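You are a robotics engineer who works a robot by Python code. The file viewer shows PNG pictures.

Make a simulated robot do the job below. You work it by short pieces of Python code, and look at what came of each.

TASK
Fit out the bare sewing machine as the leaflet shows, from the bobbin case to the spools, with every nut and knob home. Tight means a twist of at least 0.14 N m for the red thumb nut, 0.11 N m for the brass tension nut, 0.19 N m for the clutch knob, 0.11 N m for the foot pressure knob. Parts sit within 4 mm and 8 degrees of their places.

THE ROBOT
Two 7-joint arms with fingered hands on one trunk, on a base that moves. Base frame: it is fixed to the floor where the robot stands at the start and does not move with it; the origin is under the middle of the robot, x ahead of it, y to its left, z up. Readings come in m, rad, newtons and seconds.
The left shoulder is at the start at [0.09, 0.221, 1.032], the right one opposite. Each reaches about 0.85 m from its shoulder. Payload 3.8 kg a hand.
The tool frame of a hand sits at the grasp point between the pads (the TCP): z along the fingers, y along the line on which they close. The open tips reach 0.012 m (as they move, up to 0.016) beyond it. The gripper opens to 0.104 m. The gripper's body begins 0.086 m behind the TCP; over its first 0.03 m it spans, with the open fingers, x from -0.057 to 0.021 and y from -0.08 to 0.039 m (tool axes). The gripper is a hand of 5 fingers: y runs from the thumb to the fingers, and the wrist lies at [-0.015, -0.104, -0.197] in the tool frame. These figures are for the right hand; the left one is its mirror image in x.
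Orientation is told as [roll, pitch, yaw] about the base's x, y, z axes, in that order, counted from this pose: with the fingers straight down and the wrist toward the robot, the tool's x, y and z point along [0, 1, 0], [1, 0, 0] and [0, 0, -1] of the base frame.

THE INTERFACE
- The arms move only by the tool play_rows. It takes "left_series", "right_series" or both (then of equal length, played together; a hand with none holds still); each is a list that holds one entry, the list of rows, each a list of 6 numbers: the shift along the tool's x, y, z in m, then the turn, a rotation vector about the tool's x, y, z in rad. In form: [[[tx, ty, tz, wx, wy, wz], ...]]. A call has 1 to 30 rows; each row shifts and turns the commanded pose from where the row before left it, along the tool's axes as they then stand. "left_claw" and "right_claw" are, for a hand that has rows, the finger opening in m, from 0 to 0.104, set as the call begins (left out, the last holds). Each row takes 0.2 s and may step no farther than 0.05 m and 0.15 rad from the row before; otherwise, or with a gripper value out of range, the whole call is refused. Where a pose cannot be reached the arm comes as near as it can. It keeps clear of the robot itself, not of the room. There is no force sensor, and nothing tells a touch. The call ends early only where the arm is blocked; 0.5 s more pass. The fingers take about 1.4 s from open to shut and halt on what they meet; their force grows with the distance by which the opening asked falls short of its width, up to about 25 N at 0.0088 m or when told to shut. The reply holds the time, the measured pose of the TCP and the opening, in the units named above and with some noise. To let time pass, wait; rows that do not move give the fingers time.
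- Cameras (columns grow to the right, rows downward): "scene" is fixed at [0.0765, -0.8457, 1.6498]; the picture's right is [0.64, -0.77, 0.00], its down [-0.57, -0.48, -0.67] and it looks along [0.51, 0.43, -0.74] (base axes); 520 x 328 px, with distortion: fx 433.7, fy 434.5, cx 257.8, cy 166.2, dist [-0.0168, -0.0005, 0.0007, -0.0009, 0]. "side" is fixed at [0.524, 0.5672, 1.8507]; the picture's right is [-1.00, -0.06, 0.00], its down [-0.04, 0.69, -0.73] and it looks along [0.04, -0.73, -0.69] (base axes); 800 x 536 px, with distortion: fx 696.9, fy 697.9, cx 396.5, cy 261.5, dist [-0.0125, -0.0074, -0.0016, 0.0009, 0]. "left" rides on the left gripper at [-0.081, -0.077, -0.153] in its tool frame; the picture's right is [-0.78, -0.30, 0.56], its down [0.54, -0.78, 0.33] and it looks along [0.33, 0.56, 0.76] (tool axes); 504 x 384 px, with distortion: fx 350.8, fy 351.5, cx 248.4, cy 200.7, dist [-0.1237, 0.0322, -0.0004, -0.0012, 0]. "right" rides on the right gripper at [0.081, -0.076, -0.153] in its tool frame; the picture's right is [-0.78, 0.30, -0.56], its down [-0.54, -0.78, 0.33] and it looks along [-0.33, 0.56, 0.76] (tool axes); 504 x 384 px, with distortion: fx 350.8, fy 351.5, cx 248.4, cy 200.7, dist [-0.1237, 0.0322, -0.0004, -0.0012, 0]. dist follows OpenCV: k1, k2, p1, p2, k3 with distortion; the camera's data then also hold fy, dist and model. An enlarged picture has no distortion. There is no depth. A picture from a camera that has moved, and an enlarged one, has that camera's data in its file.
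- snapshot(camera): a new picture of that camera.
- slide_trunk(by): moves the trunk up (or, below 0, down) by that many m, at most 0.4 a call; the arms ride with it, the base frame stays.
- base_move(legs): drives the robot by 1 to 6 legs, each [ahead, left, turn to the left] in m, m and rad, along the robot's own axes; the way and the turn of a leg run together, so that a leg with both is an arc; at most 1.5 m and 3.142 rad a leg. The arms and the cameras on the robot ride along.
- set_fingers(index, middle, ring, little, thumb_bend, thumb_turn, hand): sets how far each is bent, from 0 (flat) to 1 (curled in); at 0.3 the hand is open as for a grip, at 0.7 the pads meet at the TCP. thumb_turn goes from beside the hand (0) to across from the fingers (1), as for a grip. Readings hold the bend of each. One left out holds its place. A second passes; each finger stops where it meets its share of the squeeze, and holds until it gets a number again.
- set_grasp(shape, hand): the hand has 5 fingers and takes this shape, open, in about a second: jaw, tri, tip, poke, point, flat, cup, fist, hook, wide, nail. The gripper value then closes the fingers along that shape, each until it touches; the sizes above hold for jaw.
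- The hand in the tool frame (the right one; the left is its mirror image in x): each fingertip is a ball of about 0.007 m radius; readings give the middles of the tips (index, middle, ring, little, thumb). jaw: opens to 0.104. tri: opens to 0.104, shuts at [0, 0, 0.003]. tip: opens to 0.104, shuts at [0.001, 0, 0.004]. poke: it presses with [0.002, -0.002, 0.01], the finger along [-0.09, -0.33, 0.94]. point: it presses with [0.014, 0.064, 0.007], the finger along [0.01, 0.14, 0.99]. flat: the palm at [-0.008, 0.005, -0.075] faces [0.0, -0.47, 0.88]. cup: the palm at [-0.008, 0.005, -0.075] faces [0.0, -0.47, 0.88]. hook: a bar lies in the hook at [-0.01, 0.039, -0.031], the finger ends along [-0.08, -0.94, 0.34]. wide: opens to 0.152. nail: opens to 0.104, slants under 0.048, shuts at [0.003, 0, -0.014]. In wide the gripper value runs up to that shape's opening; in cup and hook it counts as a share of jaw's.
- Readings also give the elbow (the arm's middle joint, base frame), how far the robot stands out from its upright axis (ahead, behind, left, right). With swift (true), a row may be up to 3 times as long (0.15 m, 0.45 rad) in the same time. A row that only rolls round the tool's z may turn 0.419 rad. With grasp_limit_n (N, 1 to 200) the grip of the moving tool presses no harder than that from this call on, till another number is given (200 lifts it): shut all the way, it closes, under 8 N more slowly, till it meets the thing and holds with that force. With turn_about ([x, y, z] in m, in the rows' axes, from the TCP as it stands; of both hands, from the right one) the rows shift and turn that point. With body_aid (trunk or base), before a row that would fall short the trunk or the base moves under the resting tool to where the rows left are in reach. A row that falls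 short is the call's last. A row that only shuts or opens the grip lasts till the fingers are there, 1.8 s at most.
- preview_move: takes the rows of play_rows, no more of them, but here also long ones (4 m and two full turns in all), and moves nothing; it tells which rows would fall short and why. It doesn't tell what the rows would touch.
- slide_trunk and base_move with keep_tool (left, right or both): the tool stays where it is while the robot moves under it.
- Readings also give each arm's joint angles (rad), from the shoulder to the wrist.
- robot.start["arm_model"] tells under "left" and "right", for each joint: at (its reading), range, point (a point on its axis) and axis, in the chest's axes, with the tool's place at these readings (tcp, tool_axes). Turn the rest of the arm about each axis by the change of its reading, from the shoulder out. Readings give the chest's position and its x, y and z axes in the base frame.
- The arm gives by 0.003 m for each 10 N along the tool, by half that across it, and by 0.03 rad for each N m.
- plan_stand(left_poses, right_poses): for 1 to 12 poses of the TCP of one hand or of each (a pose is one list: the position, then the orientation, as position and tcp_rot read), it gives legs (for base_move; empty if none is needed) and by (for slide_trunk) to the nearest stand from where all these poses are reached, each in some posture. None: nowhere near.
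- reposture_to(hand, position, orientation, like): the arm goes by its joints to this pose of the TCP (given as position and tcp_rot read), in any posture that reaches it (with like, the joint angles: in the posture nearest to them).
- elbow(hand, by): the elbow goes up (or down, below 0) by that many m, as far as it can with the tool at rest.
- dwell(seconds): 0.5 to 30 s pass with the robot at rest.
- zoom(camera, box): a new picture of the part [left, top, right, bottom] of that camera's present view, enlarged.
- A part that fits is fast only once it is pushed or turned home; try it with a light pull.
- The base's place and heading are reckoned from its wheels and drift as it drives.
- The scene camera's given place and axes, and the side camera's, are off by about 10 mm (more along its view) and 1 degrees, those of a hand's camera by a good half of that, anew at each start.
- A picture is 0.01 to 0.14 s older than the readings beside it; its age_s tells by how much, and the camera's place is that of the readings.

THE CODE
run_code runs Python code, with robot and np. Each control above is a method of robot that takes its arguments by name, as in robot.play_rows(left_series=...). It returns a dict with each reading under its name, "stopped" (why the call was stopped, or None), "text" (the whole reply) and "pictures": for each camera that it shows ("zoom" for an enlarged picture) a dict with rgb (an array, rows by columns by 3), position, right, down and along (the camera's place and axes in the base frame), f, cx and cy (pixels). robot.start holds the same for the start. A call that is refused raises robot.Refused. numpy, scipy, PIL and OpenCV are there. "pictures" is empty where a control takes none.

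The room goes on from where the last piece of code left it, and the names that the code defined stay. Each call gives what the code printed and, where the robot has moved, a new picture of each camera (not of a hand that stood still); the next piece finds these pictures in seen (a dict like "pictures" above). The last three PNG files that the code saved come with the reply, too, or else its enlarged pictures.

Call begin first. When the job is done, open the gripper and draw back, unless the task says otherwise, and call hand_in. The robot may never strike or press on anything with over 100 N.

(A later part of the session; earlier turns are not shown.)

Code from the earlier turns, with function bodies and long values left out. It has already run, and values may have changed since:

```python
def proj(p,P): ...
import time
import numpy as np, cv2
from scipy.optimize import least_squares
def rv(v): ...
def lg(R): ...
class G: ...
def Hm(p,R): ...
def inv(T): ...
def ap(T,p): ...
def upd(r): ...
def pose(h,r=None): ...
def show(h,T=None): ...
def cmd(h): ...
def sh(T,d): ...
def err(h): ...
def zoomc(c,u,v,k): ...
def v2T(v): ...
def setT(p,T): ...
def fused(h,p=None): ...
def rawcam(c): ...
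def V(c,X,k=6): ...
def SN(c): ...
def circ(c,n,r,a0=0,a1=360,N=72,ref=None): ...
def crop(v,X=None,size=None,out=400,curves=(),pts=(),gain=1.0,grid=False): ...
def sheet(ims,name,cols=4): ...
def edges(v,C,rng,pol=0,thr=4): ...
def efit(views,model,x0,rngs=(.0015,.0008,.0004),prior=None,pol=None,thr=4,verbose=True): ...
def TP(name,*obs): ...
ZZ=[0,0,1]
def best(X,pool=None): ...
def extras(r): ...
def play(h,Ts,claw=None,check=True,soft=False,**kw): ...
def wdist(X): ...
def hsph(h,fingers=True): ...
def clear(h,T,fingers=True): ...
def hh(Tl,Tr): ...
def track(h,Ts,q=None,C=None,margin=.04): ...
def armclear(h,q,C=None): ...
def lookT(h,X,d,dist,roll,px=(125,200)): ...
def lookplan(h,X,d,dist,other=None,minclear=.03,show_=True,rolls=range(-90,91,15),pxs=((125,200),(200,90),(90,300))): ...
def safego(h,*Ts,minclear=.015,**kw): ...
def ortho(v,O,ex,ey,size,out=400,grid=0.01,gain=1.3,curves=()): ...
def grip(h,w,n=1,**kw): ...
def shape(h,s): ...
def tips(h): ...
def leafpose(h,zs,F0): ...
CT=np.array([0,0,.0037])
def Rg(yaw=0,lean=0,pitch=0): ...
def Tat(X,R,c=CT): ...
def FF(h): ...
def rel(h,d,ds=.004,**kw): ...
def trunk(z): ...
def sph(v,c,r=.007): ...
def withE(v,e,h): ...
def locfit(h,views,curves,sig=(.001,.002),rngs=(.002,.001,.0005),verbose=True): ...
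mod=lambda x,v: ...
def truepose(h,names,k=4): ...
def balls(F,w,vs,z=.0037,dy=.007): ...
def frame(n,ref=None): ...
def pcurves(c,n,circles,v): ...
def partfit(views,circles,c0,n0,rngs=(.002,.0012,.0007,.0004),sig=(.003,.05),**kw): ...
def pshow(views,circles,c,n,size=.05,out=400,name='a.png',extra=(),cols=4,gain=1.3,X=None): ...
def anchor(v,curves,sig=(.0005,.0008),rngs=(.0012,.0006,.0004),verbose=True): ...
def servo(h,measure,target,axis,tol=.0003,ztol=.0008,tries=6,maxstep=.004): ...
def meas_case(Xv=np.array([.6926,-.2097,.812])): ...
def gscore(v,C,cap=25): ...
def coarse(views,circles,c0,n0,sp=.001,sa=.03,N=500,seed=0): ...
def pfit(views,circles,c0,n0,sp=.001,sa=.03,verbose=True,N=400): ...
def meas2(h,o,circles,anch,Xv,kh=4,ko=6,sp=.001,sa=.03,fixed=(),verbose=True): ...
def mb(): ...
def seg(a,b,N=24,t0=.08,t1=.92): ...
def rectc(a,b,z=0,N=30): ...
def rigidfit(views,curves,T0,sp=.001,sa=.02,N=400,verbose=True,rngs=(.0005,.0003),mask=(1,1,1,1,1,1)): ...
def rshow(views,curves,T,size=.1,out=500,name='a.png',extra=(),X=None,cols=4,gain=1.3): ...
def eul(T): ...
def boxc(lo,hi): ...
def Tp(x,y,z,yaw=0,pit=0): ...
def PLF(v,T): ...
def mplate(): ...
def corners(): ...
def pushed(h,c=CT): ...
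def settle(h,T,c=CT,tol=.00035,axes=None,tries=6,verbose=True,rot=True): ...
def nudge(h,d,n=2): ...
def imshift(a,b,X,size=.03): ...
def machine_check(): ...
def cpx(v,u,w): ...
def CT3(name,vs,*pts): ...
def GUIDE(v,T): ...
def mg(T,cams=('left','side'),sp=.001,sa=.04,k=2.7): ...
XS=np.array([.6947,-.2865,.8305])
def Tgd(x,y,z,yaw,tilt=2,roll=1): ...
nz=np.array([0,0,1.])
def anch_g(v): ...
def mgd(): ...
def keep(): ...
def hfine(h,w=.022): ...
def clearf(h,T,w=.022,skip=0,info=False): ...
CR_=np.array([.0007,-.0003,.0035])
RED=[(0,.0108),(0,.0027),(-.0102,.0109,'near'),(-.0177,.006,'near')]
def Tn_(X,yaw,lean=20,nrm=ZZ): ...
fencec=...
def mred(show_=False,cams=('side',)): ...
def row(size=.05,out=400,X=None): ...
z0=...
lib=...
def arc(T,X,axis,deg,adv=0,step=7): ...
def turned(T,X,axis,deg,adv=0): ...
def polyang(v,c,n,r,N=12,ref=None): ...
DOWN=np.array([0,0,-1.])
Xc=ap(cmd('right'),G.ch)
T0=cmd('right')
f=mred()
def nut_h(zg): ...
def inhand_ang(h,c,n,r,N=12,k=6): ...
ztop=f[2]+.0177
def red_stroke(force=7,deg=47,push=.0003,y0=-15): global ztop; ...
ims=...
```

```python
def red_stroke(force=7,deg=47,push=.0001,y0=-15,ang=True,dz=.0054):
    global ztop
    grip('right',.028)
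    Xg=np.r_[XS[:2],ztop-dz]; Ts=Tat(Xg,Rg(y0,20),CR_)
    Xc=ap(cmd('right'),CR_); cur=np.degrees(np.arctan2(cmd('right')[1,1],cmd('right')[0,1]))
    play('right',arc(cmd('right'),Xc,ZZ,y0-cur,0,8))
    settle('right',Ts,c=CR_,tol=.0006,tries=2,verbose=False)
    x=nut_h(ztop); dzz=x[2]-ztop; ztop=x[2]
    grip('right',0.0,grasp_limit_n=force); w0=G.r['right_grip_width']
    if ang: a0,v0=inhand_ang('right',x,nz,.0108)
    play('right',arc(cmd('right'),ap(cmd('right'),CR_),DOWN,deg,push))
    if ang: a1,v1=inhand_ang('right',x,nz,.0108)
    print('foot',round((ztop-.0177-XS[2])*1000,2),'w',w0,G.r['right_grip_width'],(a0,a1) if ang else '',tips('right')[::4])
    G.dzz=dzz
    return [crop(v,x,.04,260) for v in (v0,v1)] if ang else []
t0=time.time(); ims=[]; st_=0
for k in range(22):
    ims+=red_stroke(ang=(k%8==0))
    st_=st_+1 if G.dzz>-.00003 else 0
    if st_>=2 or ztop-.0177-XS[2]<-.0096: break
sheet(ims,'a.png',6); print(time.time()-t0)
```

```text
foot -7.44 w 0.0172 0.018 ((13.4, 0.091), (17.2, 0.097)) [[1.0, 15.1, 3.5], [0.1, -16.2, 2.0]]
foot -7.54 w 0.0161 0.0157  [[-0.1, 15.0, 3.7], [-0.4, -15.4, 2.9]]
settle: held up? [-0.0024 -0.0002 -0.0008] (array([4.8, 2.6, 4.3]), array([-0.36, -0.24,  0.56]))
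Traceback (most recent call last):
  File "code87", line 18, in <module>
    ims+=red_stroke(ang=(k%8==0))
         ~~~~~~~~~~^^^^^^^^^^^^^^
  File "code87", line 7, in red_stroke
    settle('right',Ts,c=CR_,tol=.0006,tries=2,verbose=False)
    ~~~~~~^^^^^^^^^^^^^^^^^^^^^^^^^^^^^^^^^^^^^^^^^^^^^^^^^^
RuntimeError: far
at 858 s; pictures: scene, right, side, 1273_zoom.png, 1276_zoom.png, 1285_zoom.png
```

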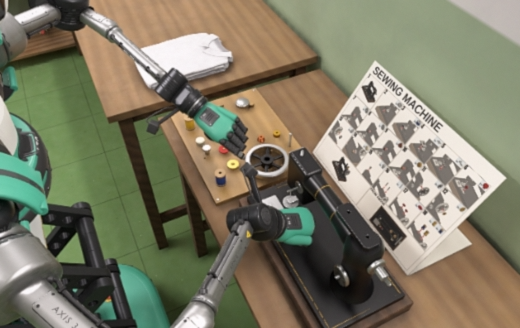

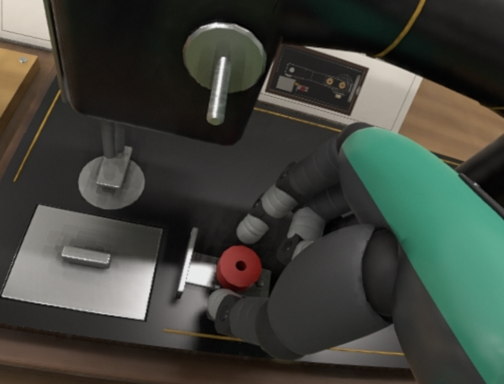

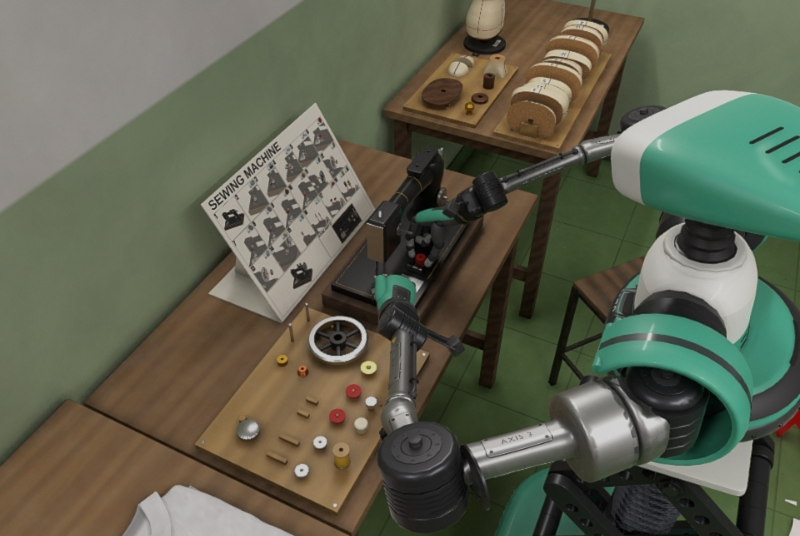

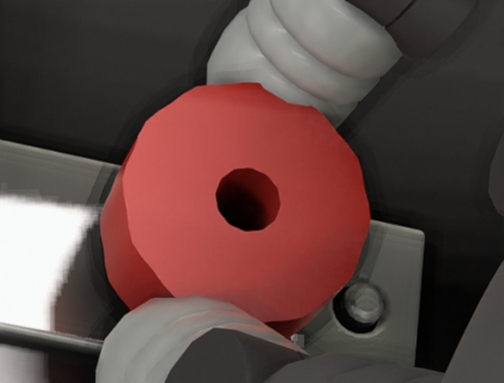

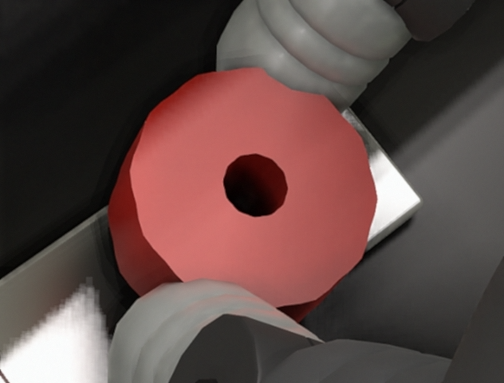

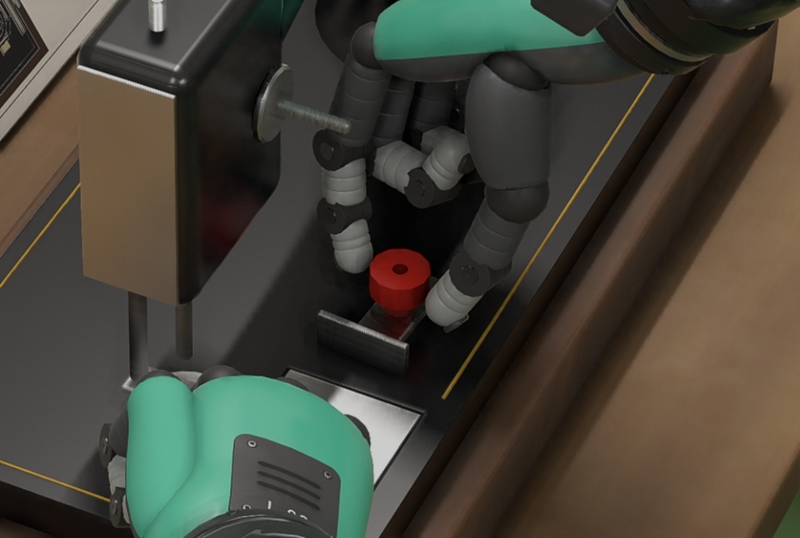

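```python
def intcmd(h):
    r=robot.preview_move(**{h+'_series':[[[0,0,0,0,0,0]]]}); k=[k for k in r if 'fingertips at the last' in k][0]
    ft=np.array(G.r[h+'_fingertips']); X=ap(G.W,np.array(r[k]))
    return np.round((X-ap(cmd(h),ft)).mean(0)*1000,1),np.round((X-ap(pose(h),ft)).mean(0)*1000,1)
print('robot cmd - my cmd, robot cmd - reading',intcmd('right'),intcmd('left'))
F0=FF('right'); play('right',[sh(cmd('right'),[0,0,.003])]*2,check=False); F1=FF('right'); print((F1-F0)[:3,3])
play('right',[sh(cmd('right'),[-.003,0,-.003])]*2,check=False); print((FF('right')-F1)[:3,3])
```

```text
robot cmd - my cmd, robot cmd - reading (array([3.5, 2.1, 3.6]), array([-1.4, -0.6, -0.8])) (array([ 2.6,  1.3, -1.8]), array([ 0.5,  1.3, -0.1]))
[-0.0008 -0.001   0.0027]
[-0.0029  0.0014 -0.0031]
at 859 s; pictures: scene, right, side
```

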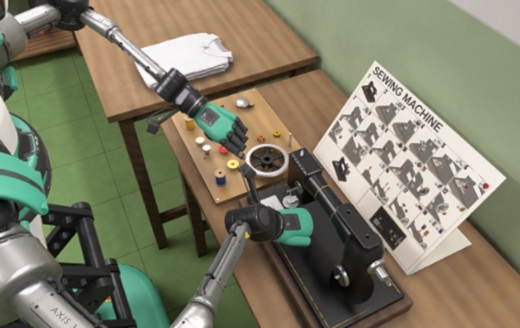

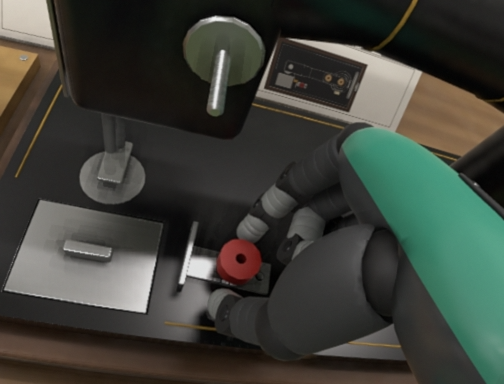

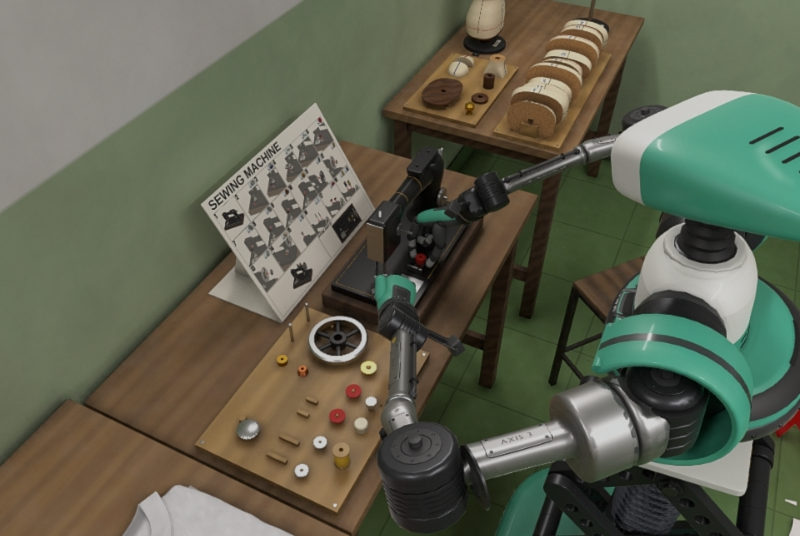

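```python
lib=r'''
def pushv(h,F=None):
    r=robot.preview_move(**{h+'_series':[[[0,0,0,0,0,0]]]}); k=[k for k in r if 'fingertips at the last' in k][0]
    ft=np.array(G.r[h+'_fingertips']); X=ap(G.W,np.array(r[k]))
    return (X-ap(fused(h) if F is None else F,ft)).mean(0)
def pushed(h,c=None): return np.linalg.norm(pushv(h))
def resync(h,F=None):
    F=FF(h) if F is None else F; G.cmd[h]=inv(G.W)@F; return F
def settle(h,T,c=CT,tol=.00035,axes=None,tries=6,verbose=True,rot=True):
    A=np.eye(3) if axes is None else np.array(axes,float)
    for k in range(tries+1):
        F=FF(h); e=ap(T,c)-ap(F,c); w=lg(T[:3,:3]@F[:3,:3].T)
        m=np.linalg.norm(A@e)
        if (m<tol*(1+.12*k) and np.linalg.norm(e)<.001 and (not rot or np.linalg.norm(w)<.012)) or k==tries: break
        pv=pushv(h,F)
        if np.linalg.norm(e)>.008 or np.linalg.norm(pv)>.004: print('settle: held up?',e,pv); raise RuntimeError('far')
        C=cmd(h); g=1.0 if k==0 else 0.7
        R=rv(w*.8)@C[:3,:3] if (rot and np.linalg.norm(w)>.008) else C[:3,:3]
        play(h,[Tat(ap(C,c)+g*e,R,c)]*2,check=False)
    if np.linalg.norm(e)<.002: resync(h,F)
    if verbose: print('settled',k,np.round(-e*1000,2),np.round(-np.degrees(w),2))
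    return F
def nudge(h,d,n=2):
    if pushed(h)>.0045: print('nudge: held up?',pushv(h)); raise RuntimeError('held')
    return play(h,[sh(cmd(h),np.array(d,float))]*n,check=False)
'''
open('lib22.py','w').write(lib); exec(lib)
resync('right'); resync('left')
t0=time.time(); ims=[]; st_=0
for k in range(22):
    ims+=red_stroke(ang=(k%8==0))
    st_=st_+1 if G.dzz>-.00003 and k>0 else 0
    if st_>=2 or ztop-.0177-XS[2]<-.0096: break
sheet(ims,'a.png',6); print(time.time()-t0)
```

```text
foot -7.63 w 0.0164 0.0144 ((12.4, 0.069), (13.9, 0.081)) [[0.7, 15.1, 4.0], [0.7, -15.7, 3.5]]
foot -7.74 w 0.0157 0.0153  [[1.2, 15.5, 4.5], [1.0, -16.6, 3.1]]
foot -7.85 w 0.0149 0.0146  [[1.2, 14.4, 3.9], [-1.0, -16.2, 3.2]]
foot -7.92 w 0.0161 0.0161  [[-0.2, 14.6, 3.6], [-0.3, -14.8, 2.3]]
foot -8.04 w 0.0161 0.0161  [[0.2, 15.0, 4.3], [0.4, -16.7, 2.8]]
foot -8.15 w 0.0179 0.0167  [[0.3, 13.8, 4.7], [-0.2, -17.3, 2.6]]
foot -8.16 w 0.0164 0.0167  [[-0.1, 14.8, 4.0], [0.4, -15.0, 2.8]]
foot -8.26 w 0.0176 0.0177  [[-0.4, 15.6, 3.9], [0.3, -14.4, 3.0]]
foot -8.38 w 0.0159 0.0151 ((10.1, 0.085), (13.7, 0.104)) [[1.0, 15.7, 3.5], [0.0, -16.0, 3.5]]
foot -8.46 w 0.012 0.0131  [[0.1, 14.8, 4.7], [0.1, -16.2, 3.1]]
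foot -8.58 w 0.0173 0.0173  [[0.8, 14.2, 4.2], [-0.1, -15.4, 2.3]]
foot -8.65 w 0.0118 0.0113  [[0.7, 14.2, 3.8], [-0.6, -16.5, 3.5]]
foot -8.76 w 0.0186 0.0184  [[0.7, 16.0, 4.5], [-0.1, -15.2, 3.3]]
foot -8.86 w 0.0167 0.0167  [[0.7, 16.5, 3.9], [0.1, -15.3, 3.2]]
foot -8.97 w 0.0134 0.0134  [[1.0, 13.7, 5.4], [0.1, -14.7, 2.8]]
foot -9.05 w 0.0148 0.0149  [[1.3, 13.6, 4.2], [0.3, -15.9, 2.3]]
foot -9.17 w 0.0145 0.0146 ((13.1, 0.082), (15.0, 0.072)) [[0.8, 14.2, 5.5], [0.4, -16.2, 2.4]]
foot -9.28 w 0.0143 0.0147  [[0.8, 13.5, 4.9], [-0.3, -17.1, 2.0]]
foot -9.36 w 0.0181 0.018  [[0.1, 14.9, 3.6], [-1.1, -16.1, 3.1]]
foot -9.46 w 0.0161 0.0161  [[1.0, 15.0, 4.2], [-0.3, -15.6, 3.1]]
foot -9.57 w 0.015 0.0139  [[1.4, 13.4, 3.6], [0.6, -16.3, 2.5]]
foot -9.67 w 0.0176 0.0175  [[0.5, 15.2, 4.5], [-0.8, -16.2, 2.6]]
349.12892627716064
at 1021 s; pictures: scene, right, side, a.png
```

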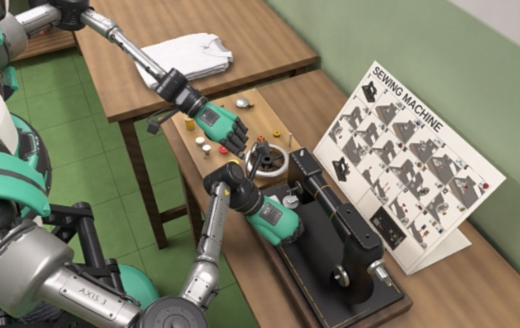

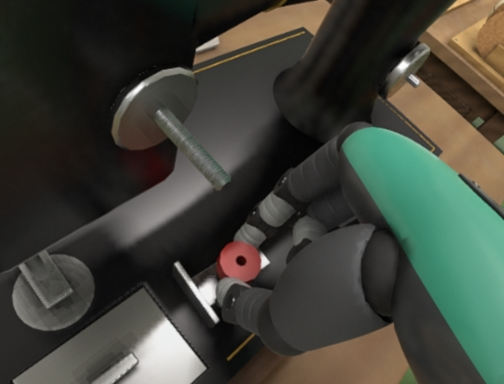

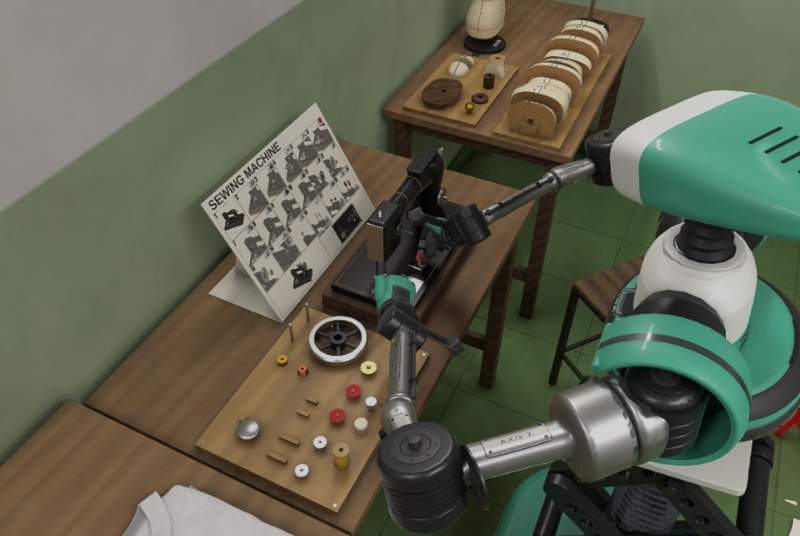

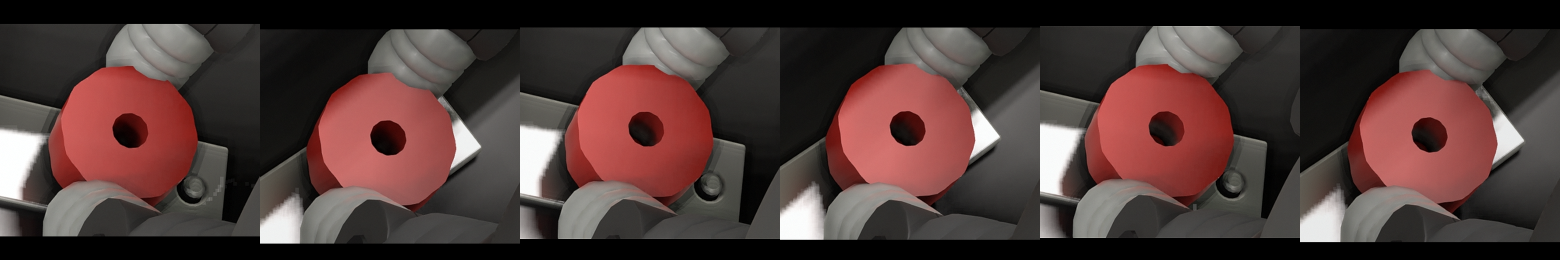

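```python
def red_fine(force=7,steps=4,deg=12,y0=-15,dz=.0054):
    global ztop
    grip('right',.028)
    Ts=Tat(np.r_[XS[:2],ztop-dz],Rg(y0,20),CR_)
    Xc=ap(cmd('right'),CR_); cur=np.degrees(np.arctan2(cmd('right')[1,1],cmd('right')[0,1]))
    play('right',arc(cmd('right'),Xc,ZZ,y0-cur,0,8))
    settle('right',Ts,c=CR_,tol=.0006,tries=2,verbose=False)
    x=nut_h(ztop); ztop=x[2]
    ao,_=inhand_ang('right',x,nz,.0108)
    grip('right',0.0,grasp_limit_n=force)
    a,v=inhand_ang('right',x,nz,.0108); A=[a[0]]; tp=[]; ims=[crop(v,x,.04,260)]
    for k in range(steps):
        play('right',arc(cmd('right'),ap(cmd('right'),CR_),DOWN,deg,0,6))
        a,v=inhand_ang('right',x,nz,.0108); A.append(a[0]); tp.append([t[0] for t in tips('right')[::4]]); ims.append(crop(v,x,.04,260))
    sl=(np.diff(A)+12)%30-12
    print('foot',round((ztop-.0177-XS[2])*1000,2),'open ang',ao,'w',G.r['right_grip_width'],'slip',np.round(sl,1),'tipx',tp)
    return sl,ims
for k in range(8):
    sl,ims=red_fine()
    if sl.sum()>14: break
sheet(ims,'a.png',5)
```

```text
foot -9.74 open ang (12.5, 0.108) w 0.016 slip [ 5.8 -0.6  1.2  3.1] tipx [[1.0, -1.5], [1.0, -1.5], [1.0, 0.0], [1.0, -0.7]]
foot -9.79 open ang (3.1, 0.12) w 0.0142 slip [ 8.4 -1.1  2.2  7.9] tipx [[0.9, -2.0], [0.9, -1.4], [0.9, -1.4], [1.0, -1.4]]
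at 1039 s; pictures: scene, right, side, a.png
```

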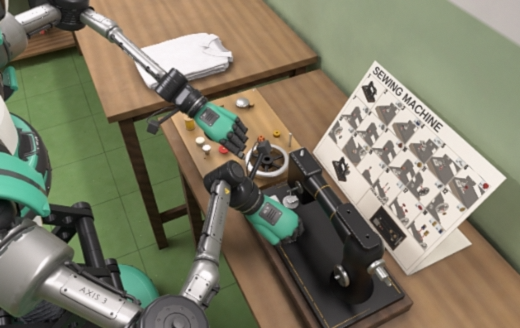

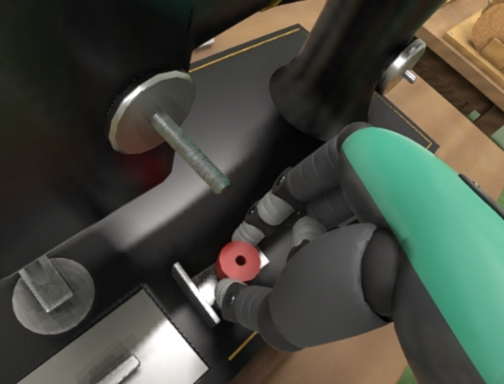

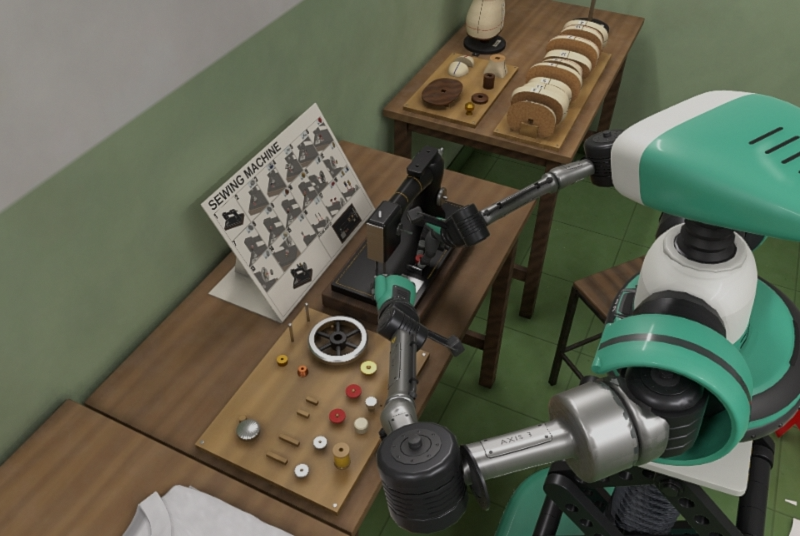

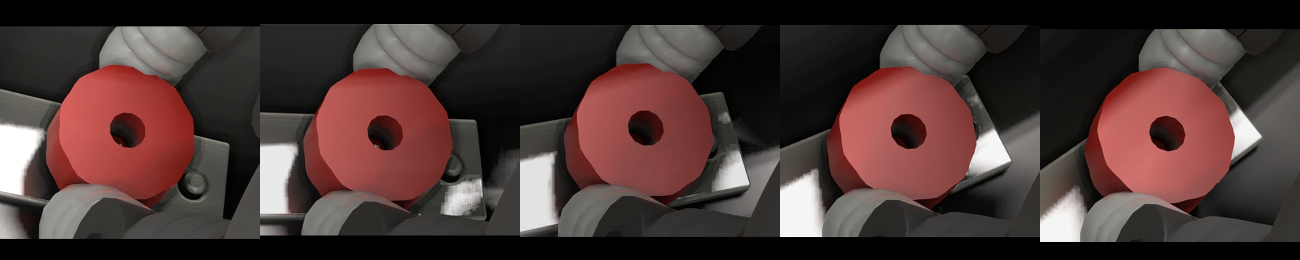

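```python
for F_ in (7,7,12,12):
    print(F_,end=' '); sl,ims=red_fine(force=F_)
sheet(ims,'a.png',5)
```

```text
7 foot -9.83 open ang (3.2, 0.121) w 0.0162 slip [12.3 11.5  9.7  0.7] tipx [[0.7, -0.5], [0.0, -1.0], [1.4, -1.7], [0.7, -0.9]]
7 foot -9.83 open ang (20.1, 0.115) w 0.0169 slip [11.  11.2 12.4  9.9] tipx [[1.1, -2.2], [1.2, -0.8], [1.2, -0.7], [1.2, -0.4]]
12 foot -9.83 open ang (18.5, 0.118) w 0.0128 slip [10.3 13.3  8.   6.2] tipx [[-0.7, -2.8], [0.2, -2.8], [0.2, -4.1], [-0.2, -0.8]]
12 foot -9.84 open ang (8.3, 0.109) w 0.0175 slip [11.7  8.9 -0.9  0.7] tipx [[0.3, -1.4], [0.3, -3.5], [0.3, -1.5], [0.3, -1.5]]
at 1075 s; pictures: scene, right, side, a.png
```

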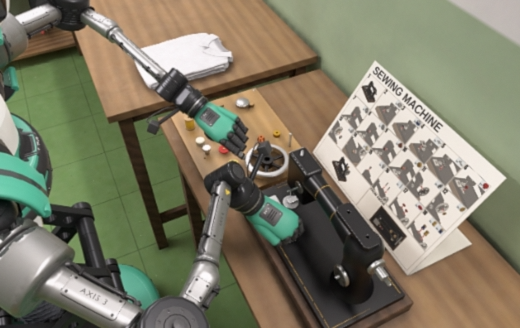

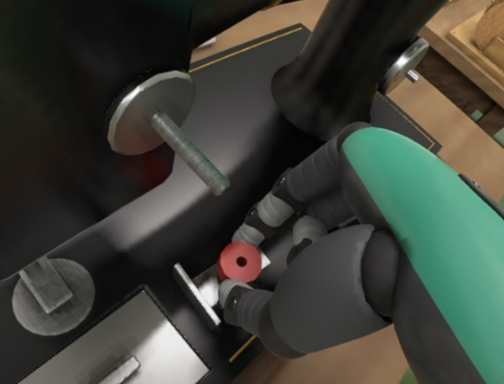

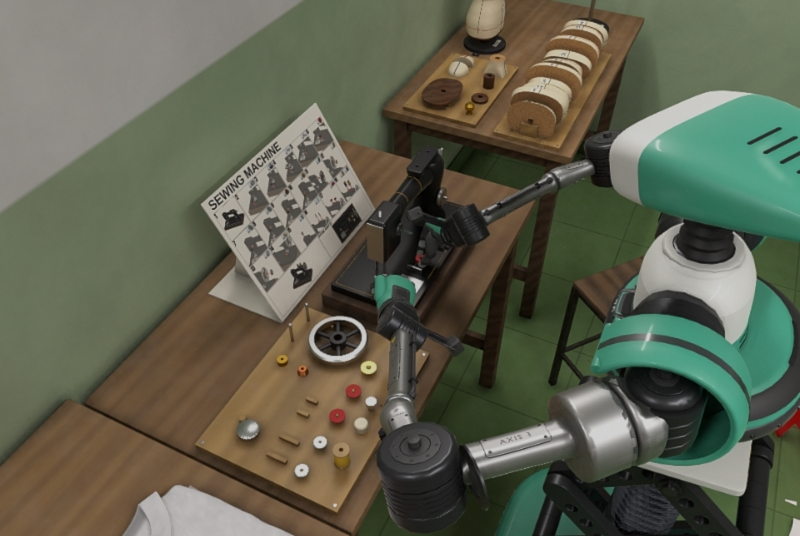

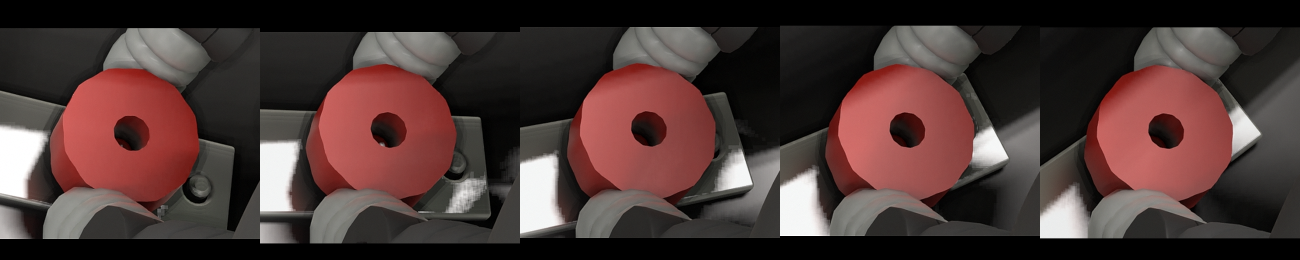

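```python
for F_ in (12,12,18,18):
    print(F_,end=' '); sl,ims=red_fine(force=F_)
sheet(ims,'a.png',5)
```

```text
12 foot -9.88 open ang (12.1, 0.109) w 0.0152 slip [10.7 11.9 12.3 11.7] tipx [[-0.5, -0.4], [1.3, -1.8], [1.3, -3.3], [0.6, -1.8]]
12 foot -9.87 open ang (11.5, 0.108) w 0.0179 slip [12.7 11.8 12.  11.3] tipx [[-0.4, -0.7], [1.1, -0.9], [0.1, -3.1], [0.1, -2.7]]
18 foot -9.88 open ang (11.3, 0.114) w 0.0172 slip [11.4 11.4 11.5  9. ] tipx [[2.5, -0.3], [1.2, -0.3], [0.3, -1.4], [0.3, -3.3]]
18 foot -9.89 open ang (5.0, 0.124) w 0.016 slip [13.8 10.  13.   8.3] tipx [[0.9, -2.4], [1.4, -3.1], [-0.2, -4.2], [1.4, 0.7]]
at 1112 s; pictures: scene, side, a.png
```

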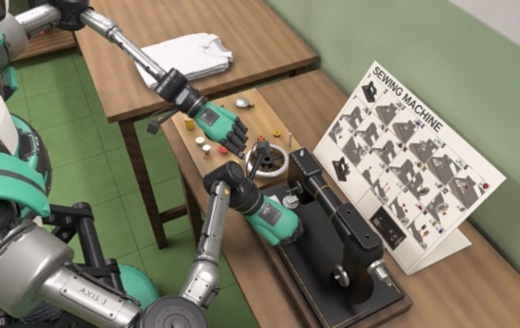

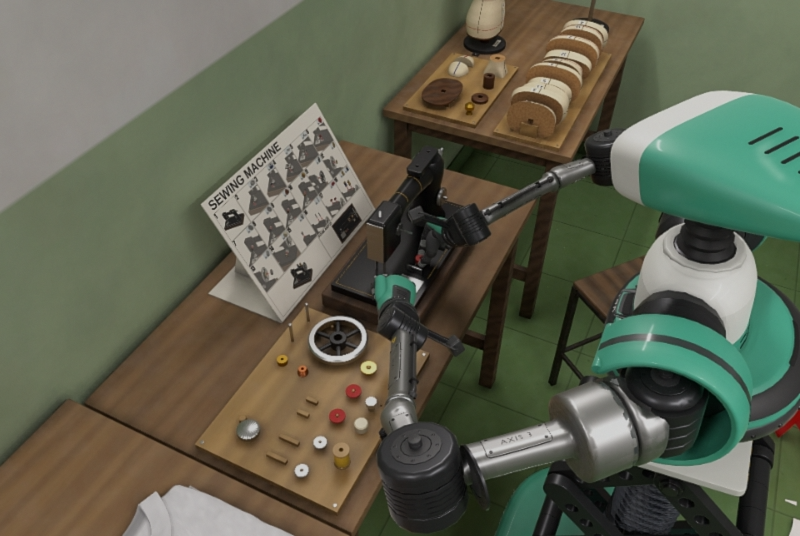

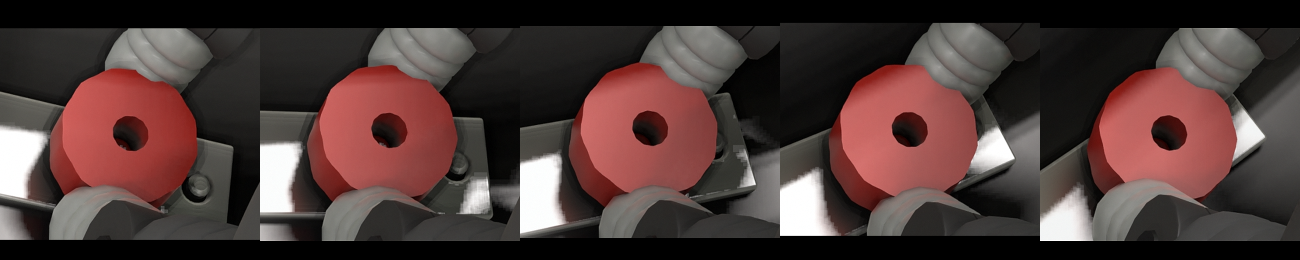

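```python
lib=r'''
def patchshots(h,uvs,k=5): return [zoomc(h,u,v,k) for u,v in uvs]
def reltwist(h,Xs,A,B,F):
    Tc=F@G.MC[h]; obs=[]
    for X,a,b in zip(Xs,A,B):
        a_=setT(a,Tc); q=proj(a_,X)[0]; ga=cv2.cvtColor(a['rgb'],cv2.COLOR_RGB2GRAY).astype(np.float32); gb=cv2.cvtColor(b['rgb'],cv2.COLOR_RGB2GRAY).astype(np.float32)
        u,v=int(np.clip(q[0],110,393)),int(np.clip(q[1],110,273))
        res=cv2.matchTemplate(gb,ga[v-70:v+70,u-70:u+70],cv2.TM_CCOEFF_NORMED); _,mx,_,loc=cv2.minMaxLoc(res)
        M=np.float32([[1,0,loc[0]],[0,1,loc[1]]])
        try: cc,M=cv2.findTransformECC(ga[v-70:v+70,u-70:u+70],gb,M,cv2.MOTION_TRANSLATION)
        except Exception: continue
        if cc>.85: obs.append((X,b,q+M[:,2]-[u-70,v-70]))
    def res(e): return np.concatenate([proj(setT(b,F@v2T(e)@G.MC[h]),X)[0]-q for X,b,q in obs]+[e*20])
    s=least_squares(res,np.zeros(6),x_scale=1e-3)
    return s.x,np.abs(s.fun[:-6]).max(),len(obs)
def springback(h,Xs,release):
    F=FF(h); uvs=proj(rawcam(h),Xs)
    A=patchshots(h,uvs); q0=np.array(G.r[h+'_joint angles']); release(); B=patchshots(h,uvs)
    e,m,n=reltwist(h,Xs,A,B,F)
    w=F[:3,:3]@e[3:]; print('springback tool mm',np.round(e[:3]*1000,2),'rot world mrad',np.round(w*1000,2),'res px',round(m,2),n,'dq',np.round(np.array(G.r[h+'_joint angles'])-q0,3))
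    return w,A
'''
open('lib23.py','w').write(lib); exec(lib)
PX=np.array([[.6924,-.198,.8255],[.745,-.217,.824],[.728,-.2545,.93],[.7185,-.174,.8175],[.7045,-.4495,.8835],[.7025,-.254,.93]])
print(proj(rawcam('right'),PX))
w,A=springback('right',PX,lambda: upd(robot.set_fingers(index=.56,thumb_bend=.56,hand='right')))
print(tips('right'),G.r['right_shape'])
sheet([a['rgb'][::2,::2] for a in A],'a.png',6)
```

```text
[[ 89.0571 395.6354]
 [ 59.5399 277.255 ]
 [153.7998 116.8966]
 [  8.4649 386.3338]
 [413.9458  79.9314]
 [215.9271 185.9539]]
springback tool mm [ 2.93 -0.32 -7.36] rot world mrad [ -4.34 -18.55 -18.31] res px 16.18 4 dq [ 0.004 -0.002  0.007 -0.005  0.004 -0.003  0.001]
[[-0.7, 25.5, 4.2], [-7.4, -2.5, -58.4], [-25.2, -4.1, -65.5], [-37.4, -5.1, -71.4], [0.3, -24.0, 2.7]] fingers
at 1113 s; pictures: scene, right, side, a.png
```

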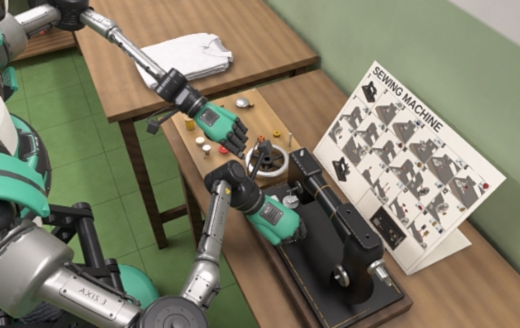

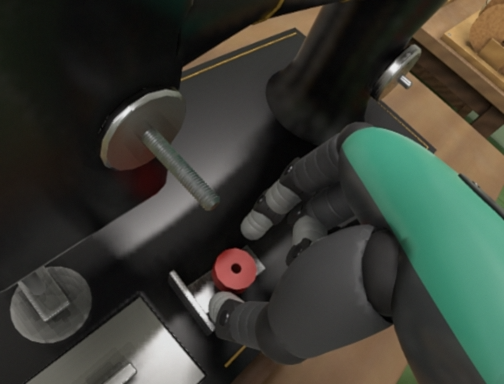

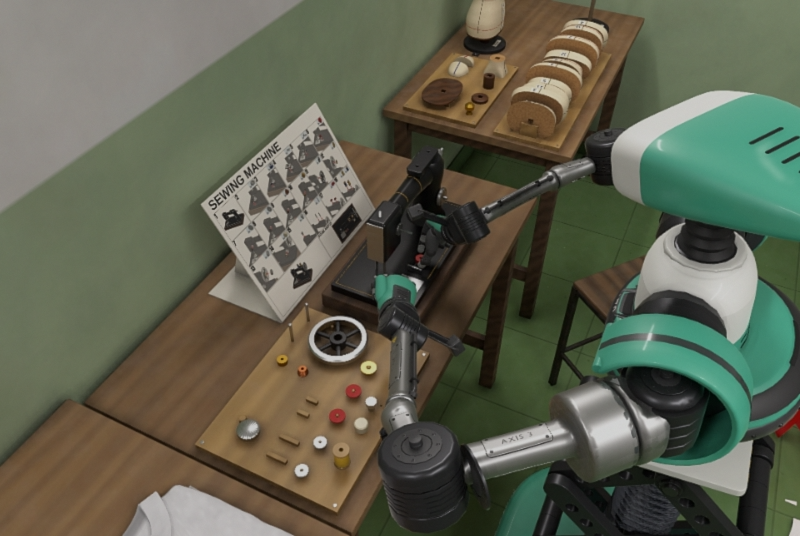

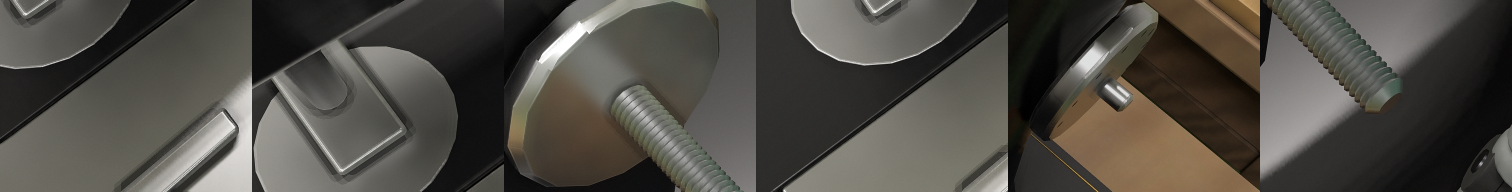

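```python
print(pushv('right'))
rel('right',[0,0,.008],ds=.003)
play('right',arc(cmd('right'),ap(cmd('right'),CR_),ZZ,25,0,8))
r=grip('right',.028); print(r['right_shape'],tips('right'),r['right_grip_width'],pushv('right'))
resync('right')
vs_=[V('side',XS),V('left',XS,6),V('right',XS,3)]
sheet([crop(v,XS,.09,450,fencec) for v in vs_],'a.png',3)
```

```text
[-0.0006  0.002  -0.0043]
tip [[-0.8, 20.3, 4.1], [-9.5, -4.1, -47.2], [-24.6, -7.7, -55.1], [-35.4, -8.2, -62.4], [0.1, -19.6, 3.6]] 0.0272 [0.0017 0.0007 0.0001]
at 1118 s; pictures: scene, right, side, a.png
```

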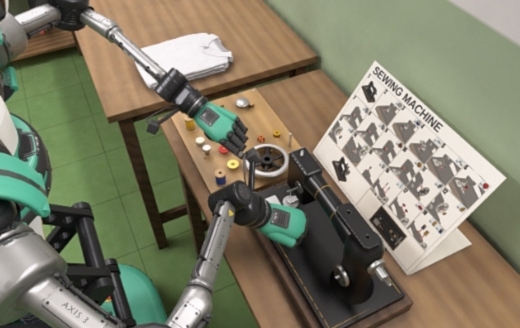

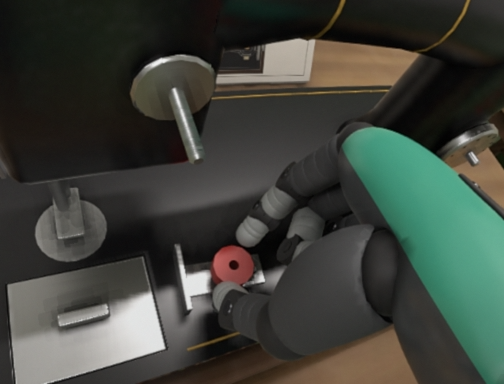

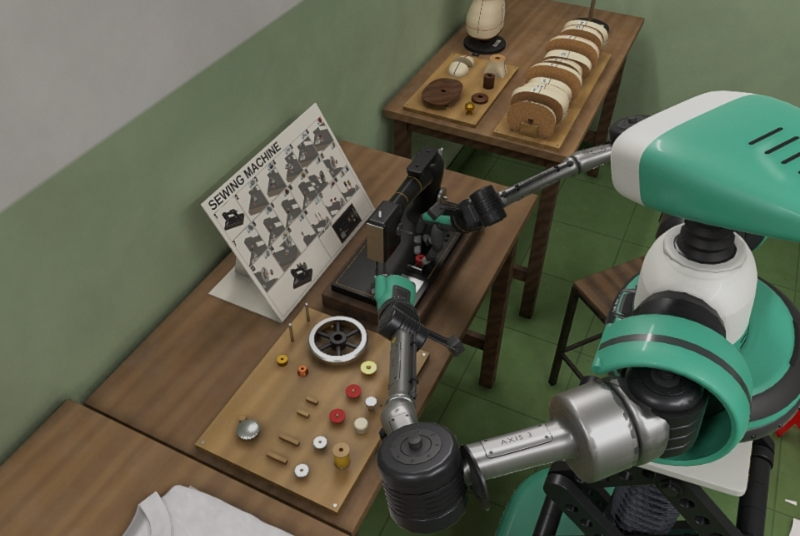

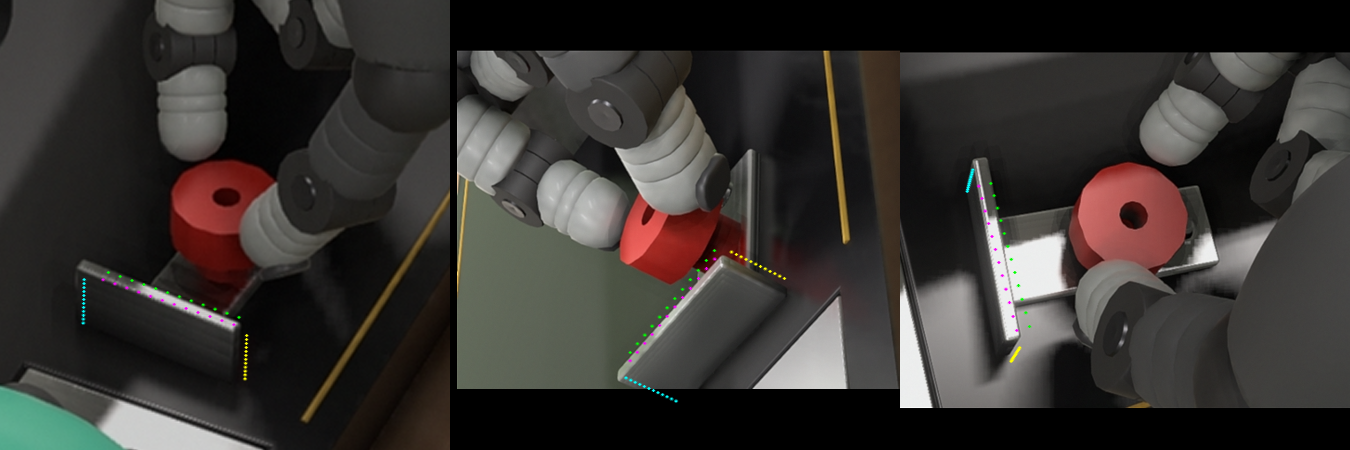

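```python
import time, inspect, os, glob
print(sorted(glob.glob('/workdir/runs/start0/*')))
for f in sorted(glob.glob('/workdir/runs/start0/lib*.py'), key=lambda s:int(''.join(c for c in os.path.basename(s) if c.isdigit()) or 0)):
    print(f, os.path.getsize(f))
```

```text
['/workdir/runs/start0/a.png', '/workdir/runs/start0/b.png', '/workdir/runs/start0/c.png', '/workdir/runs/start0/leaflet.png', '/workdir/runs/start0/lib1.py', '/workdir/runs/start0/lib10.py', '/workdir/runs/start0/lib11.py', '/workdir/runs/start0/lib12.py', '/workdir/runs/start0/lib13.py', '/workdir/runs/start0/lib14.py', '/workdir/runs/start0/lib15.py', '/workdir/runs/start0/lib16.py', '/workdir/runs/start0/lib17.py', '/workdir/runs/start0/lib18.py', '/workdir/runs/start0/lib19.py', '/workdir/runs/start0/lib2.py', '/workdir/runs/start0/lib20.py', '/workdir/runs/start0/lib21.py', '/workdir/runs/start0/lib22.py', '/workdir/runs/start0/lib23.py', '/workdir/runs/start0/lib3.py', '/workdir/runs/start0/lib4.py', '/workdir/runs/start0/lib5.py', '/workdir/runs/start0/lib6.py', '/workdir/runs/start0/lib7.py', '/workdir/runs/start0/lib8.py', '/workdir/runs/start0/lib9.py', '/workdir/runs/start0/now.json', '/workdir/runs/start0/pics', '/workdir/runs/start0/printed.txt', '/workdir/runs/start0/state.pkl']
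/workdir/runs/start0/lib1.py 2321
/workdir/runs/start0/lib2.py 831
/workdir/runs/start0/lib3.py 1945
/workdir/runs/start0/lib4.py 412
/workdir/runs/start0/lib5.py 2611
/workdir/runs/start0/lib6.py 4284
/workdir/runs/start0/lib7.py 5013
/workdir/runs/start0/lib8.py 928
/workdir/runs/start0/lib9.py 444
/workdir/runs/start0/lib10.py 995
/workdir/runs/start0/lib11.py 233
/workdir/runs/start0/lib12.py 819
/workdir/runs/start0/lib13.py 435
/workdir/runs/start0/lib14.py 1354
/workdir/runs/start0/lib15.py 183
/workdir/runs/start0/lib16.py 563
/workdir/runs/start0/lib17.py 1353
/workdir/runs/start0/lib18.py 1576
/workdir/runs/start0/lib19.py 1618
/workdir/runs/start0/lib20.py 1644
/workdir/runs/start0/lib21.py 766
/workdir/runs/start0/lib22.py 1387
/workdir/runs/start0/lib23.py 1319
at 1118 s; pictures: none, as the robot has not moved
```

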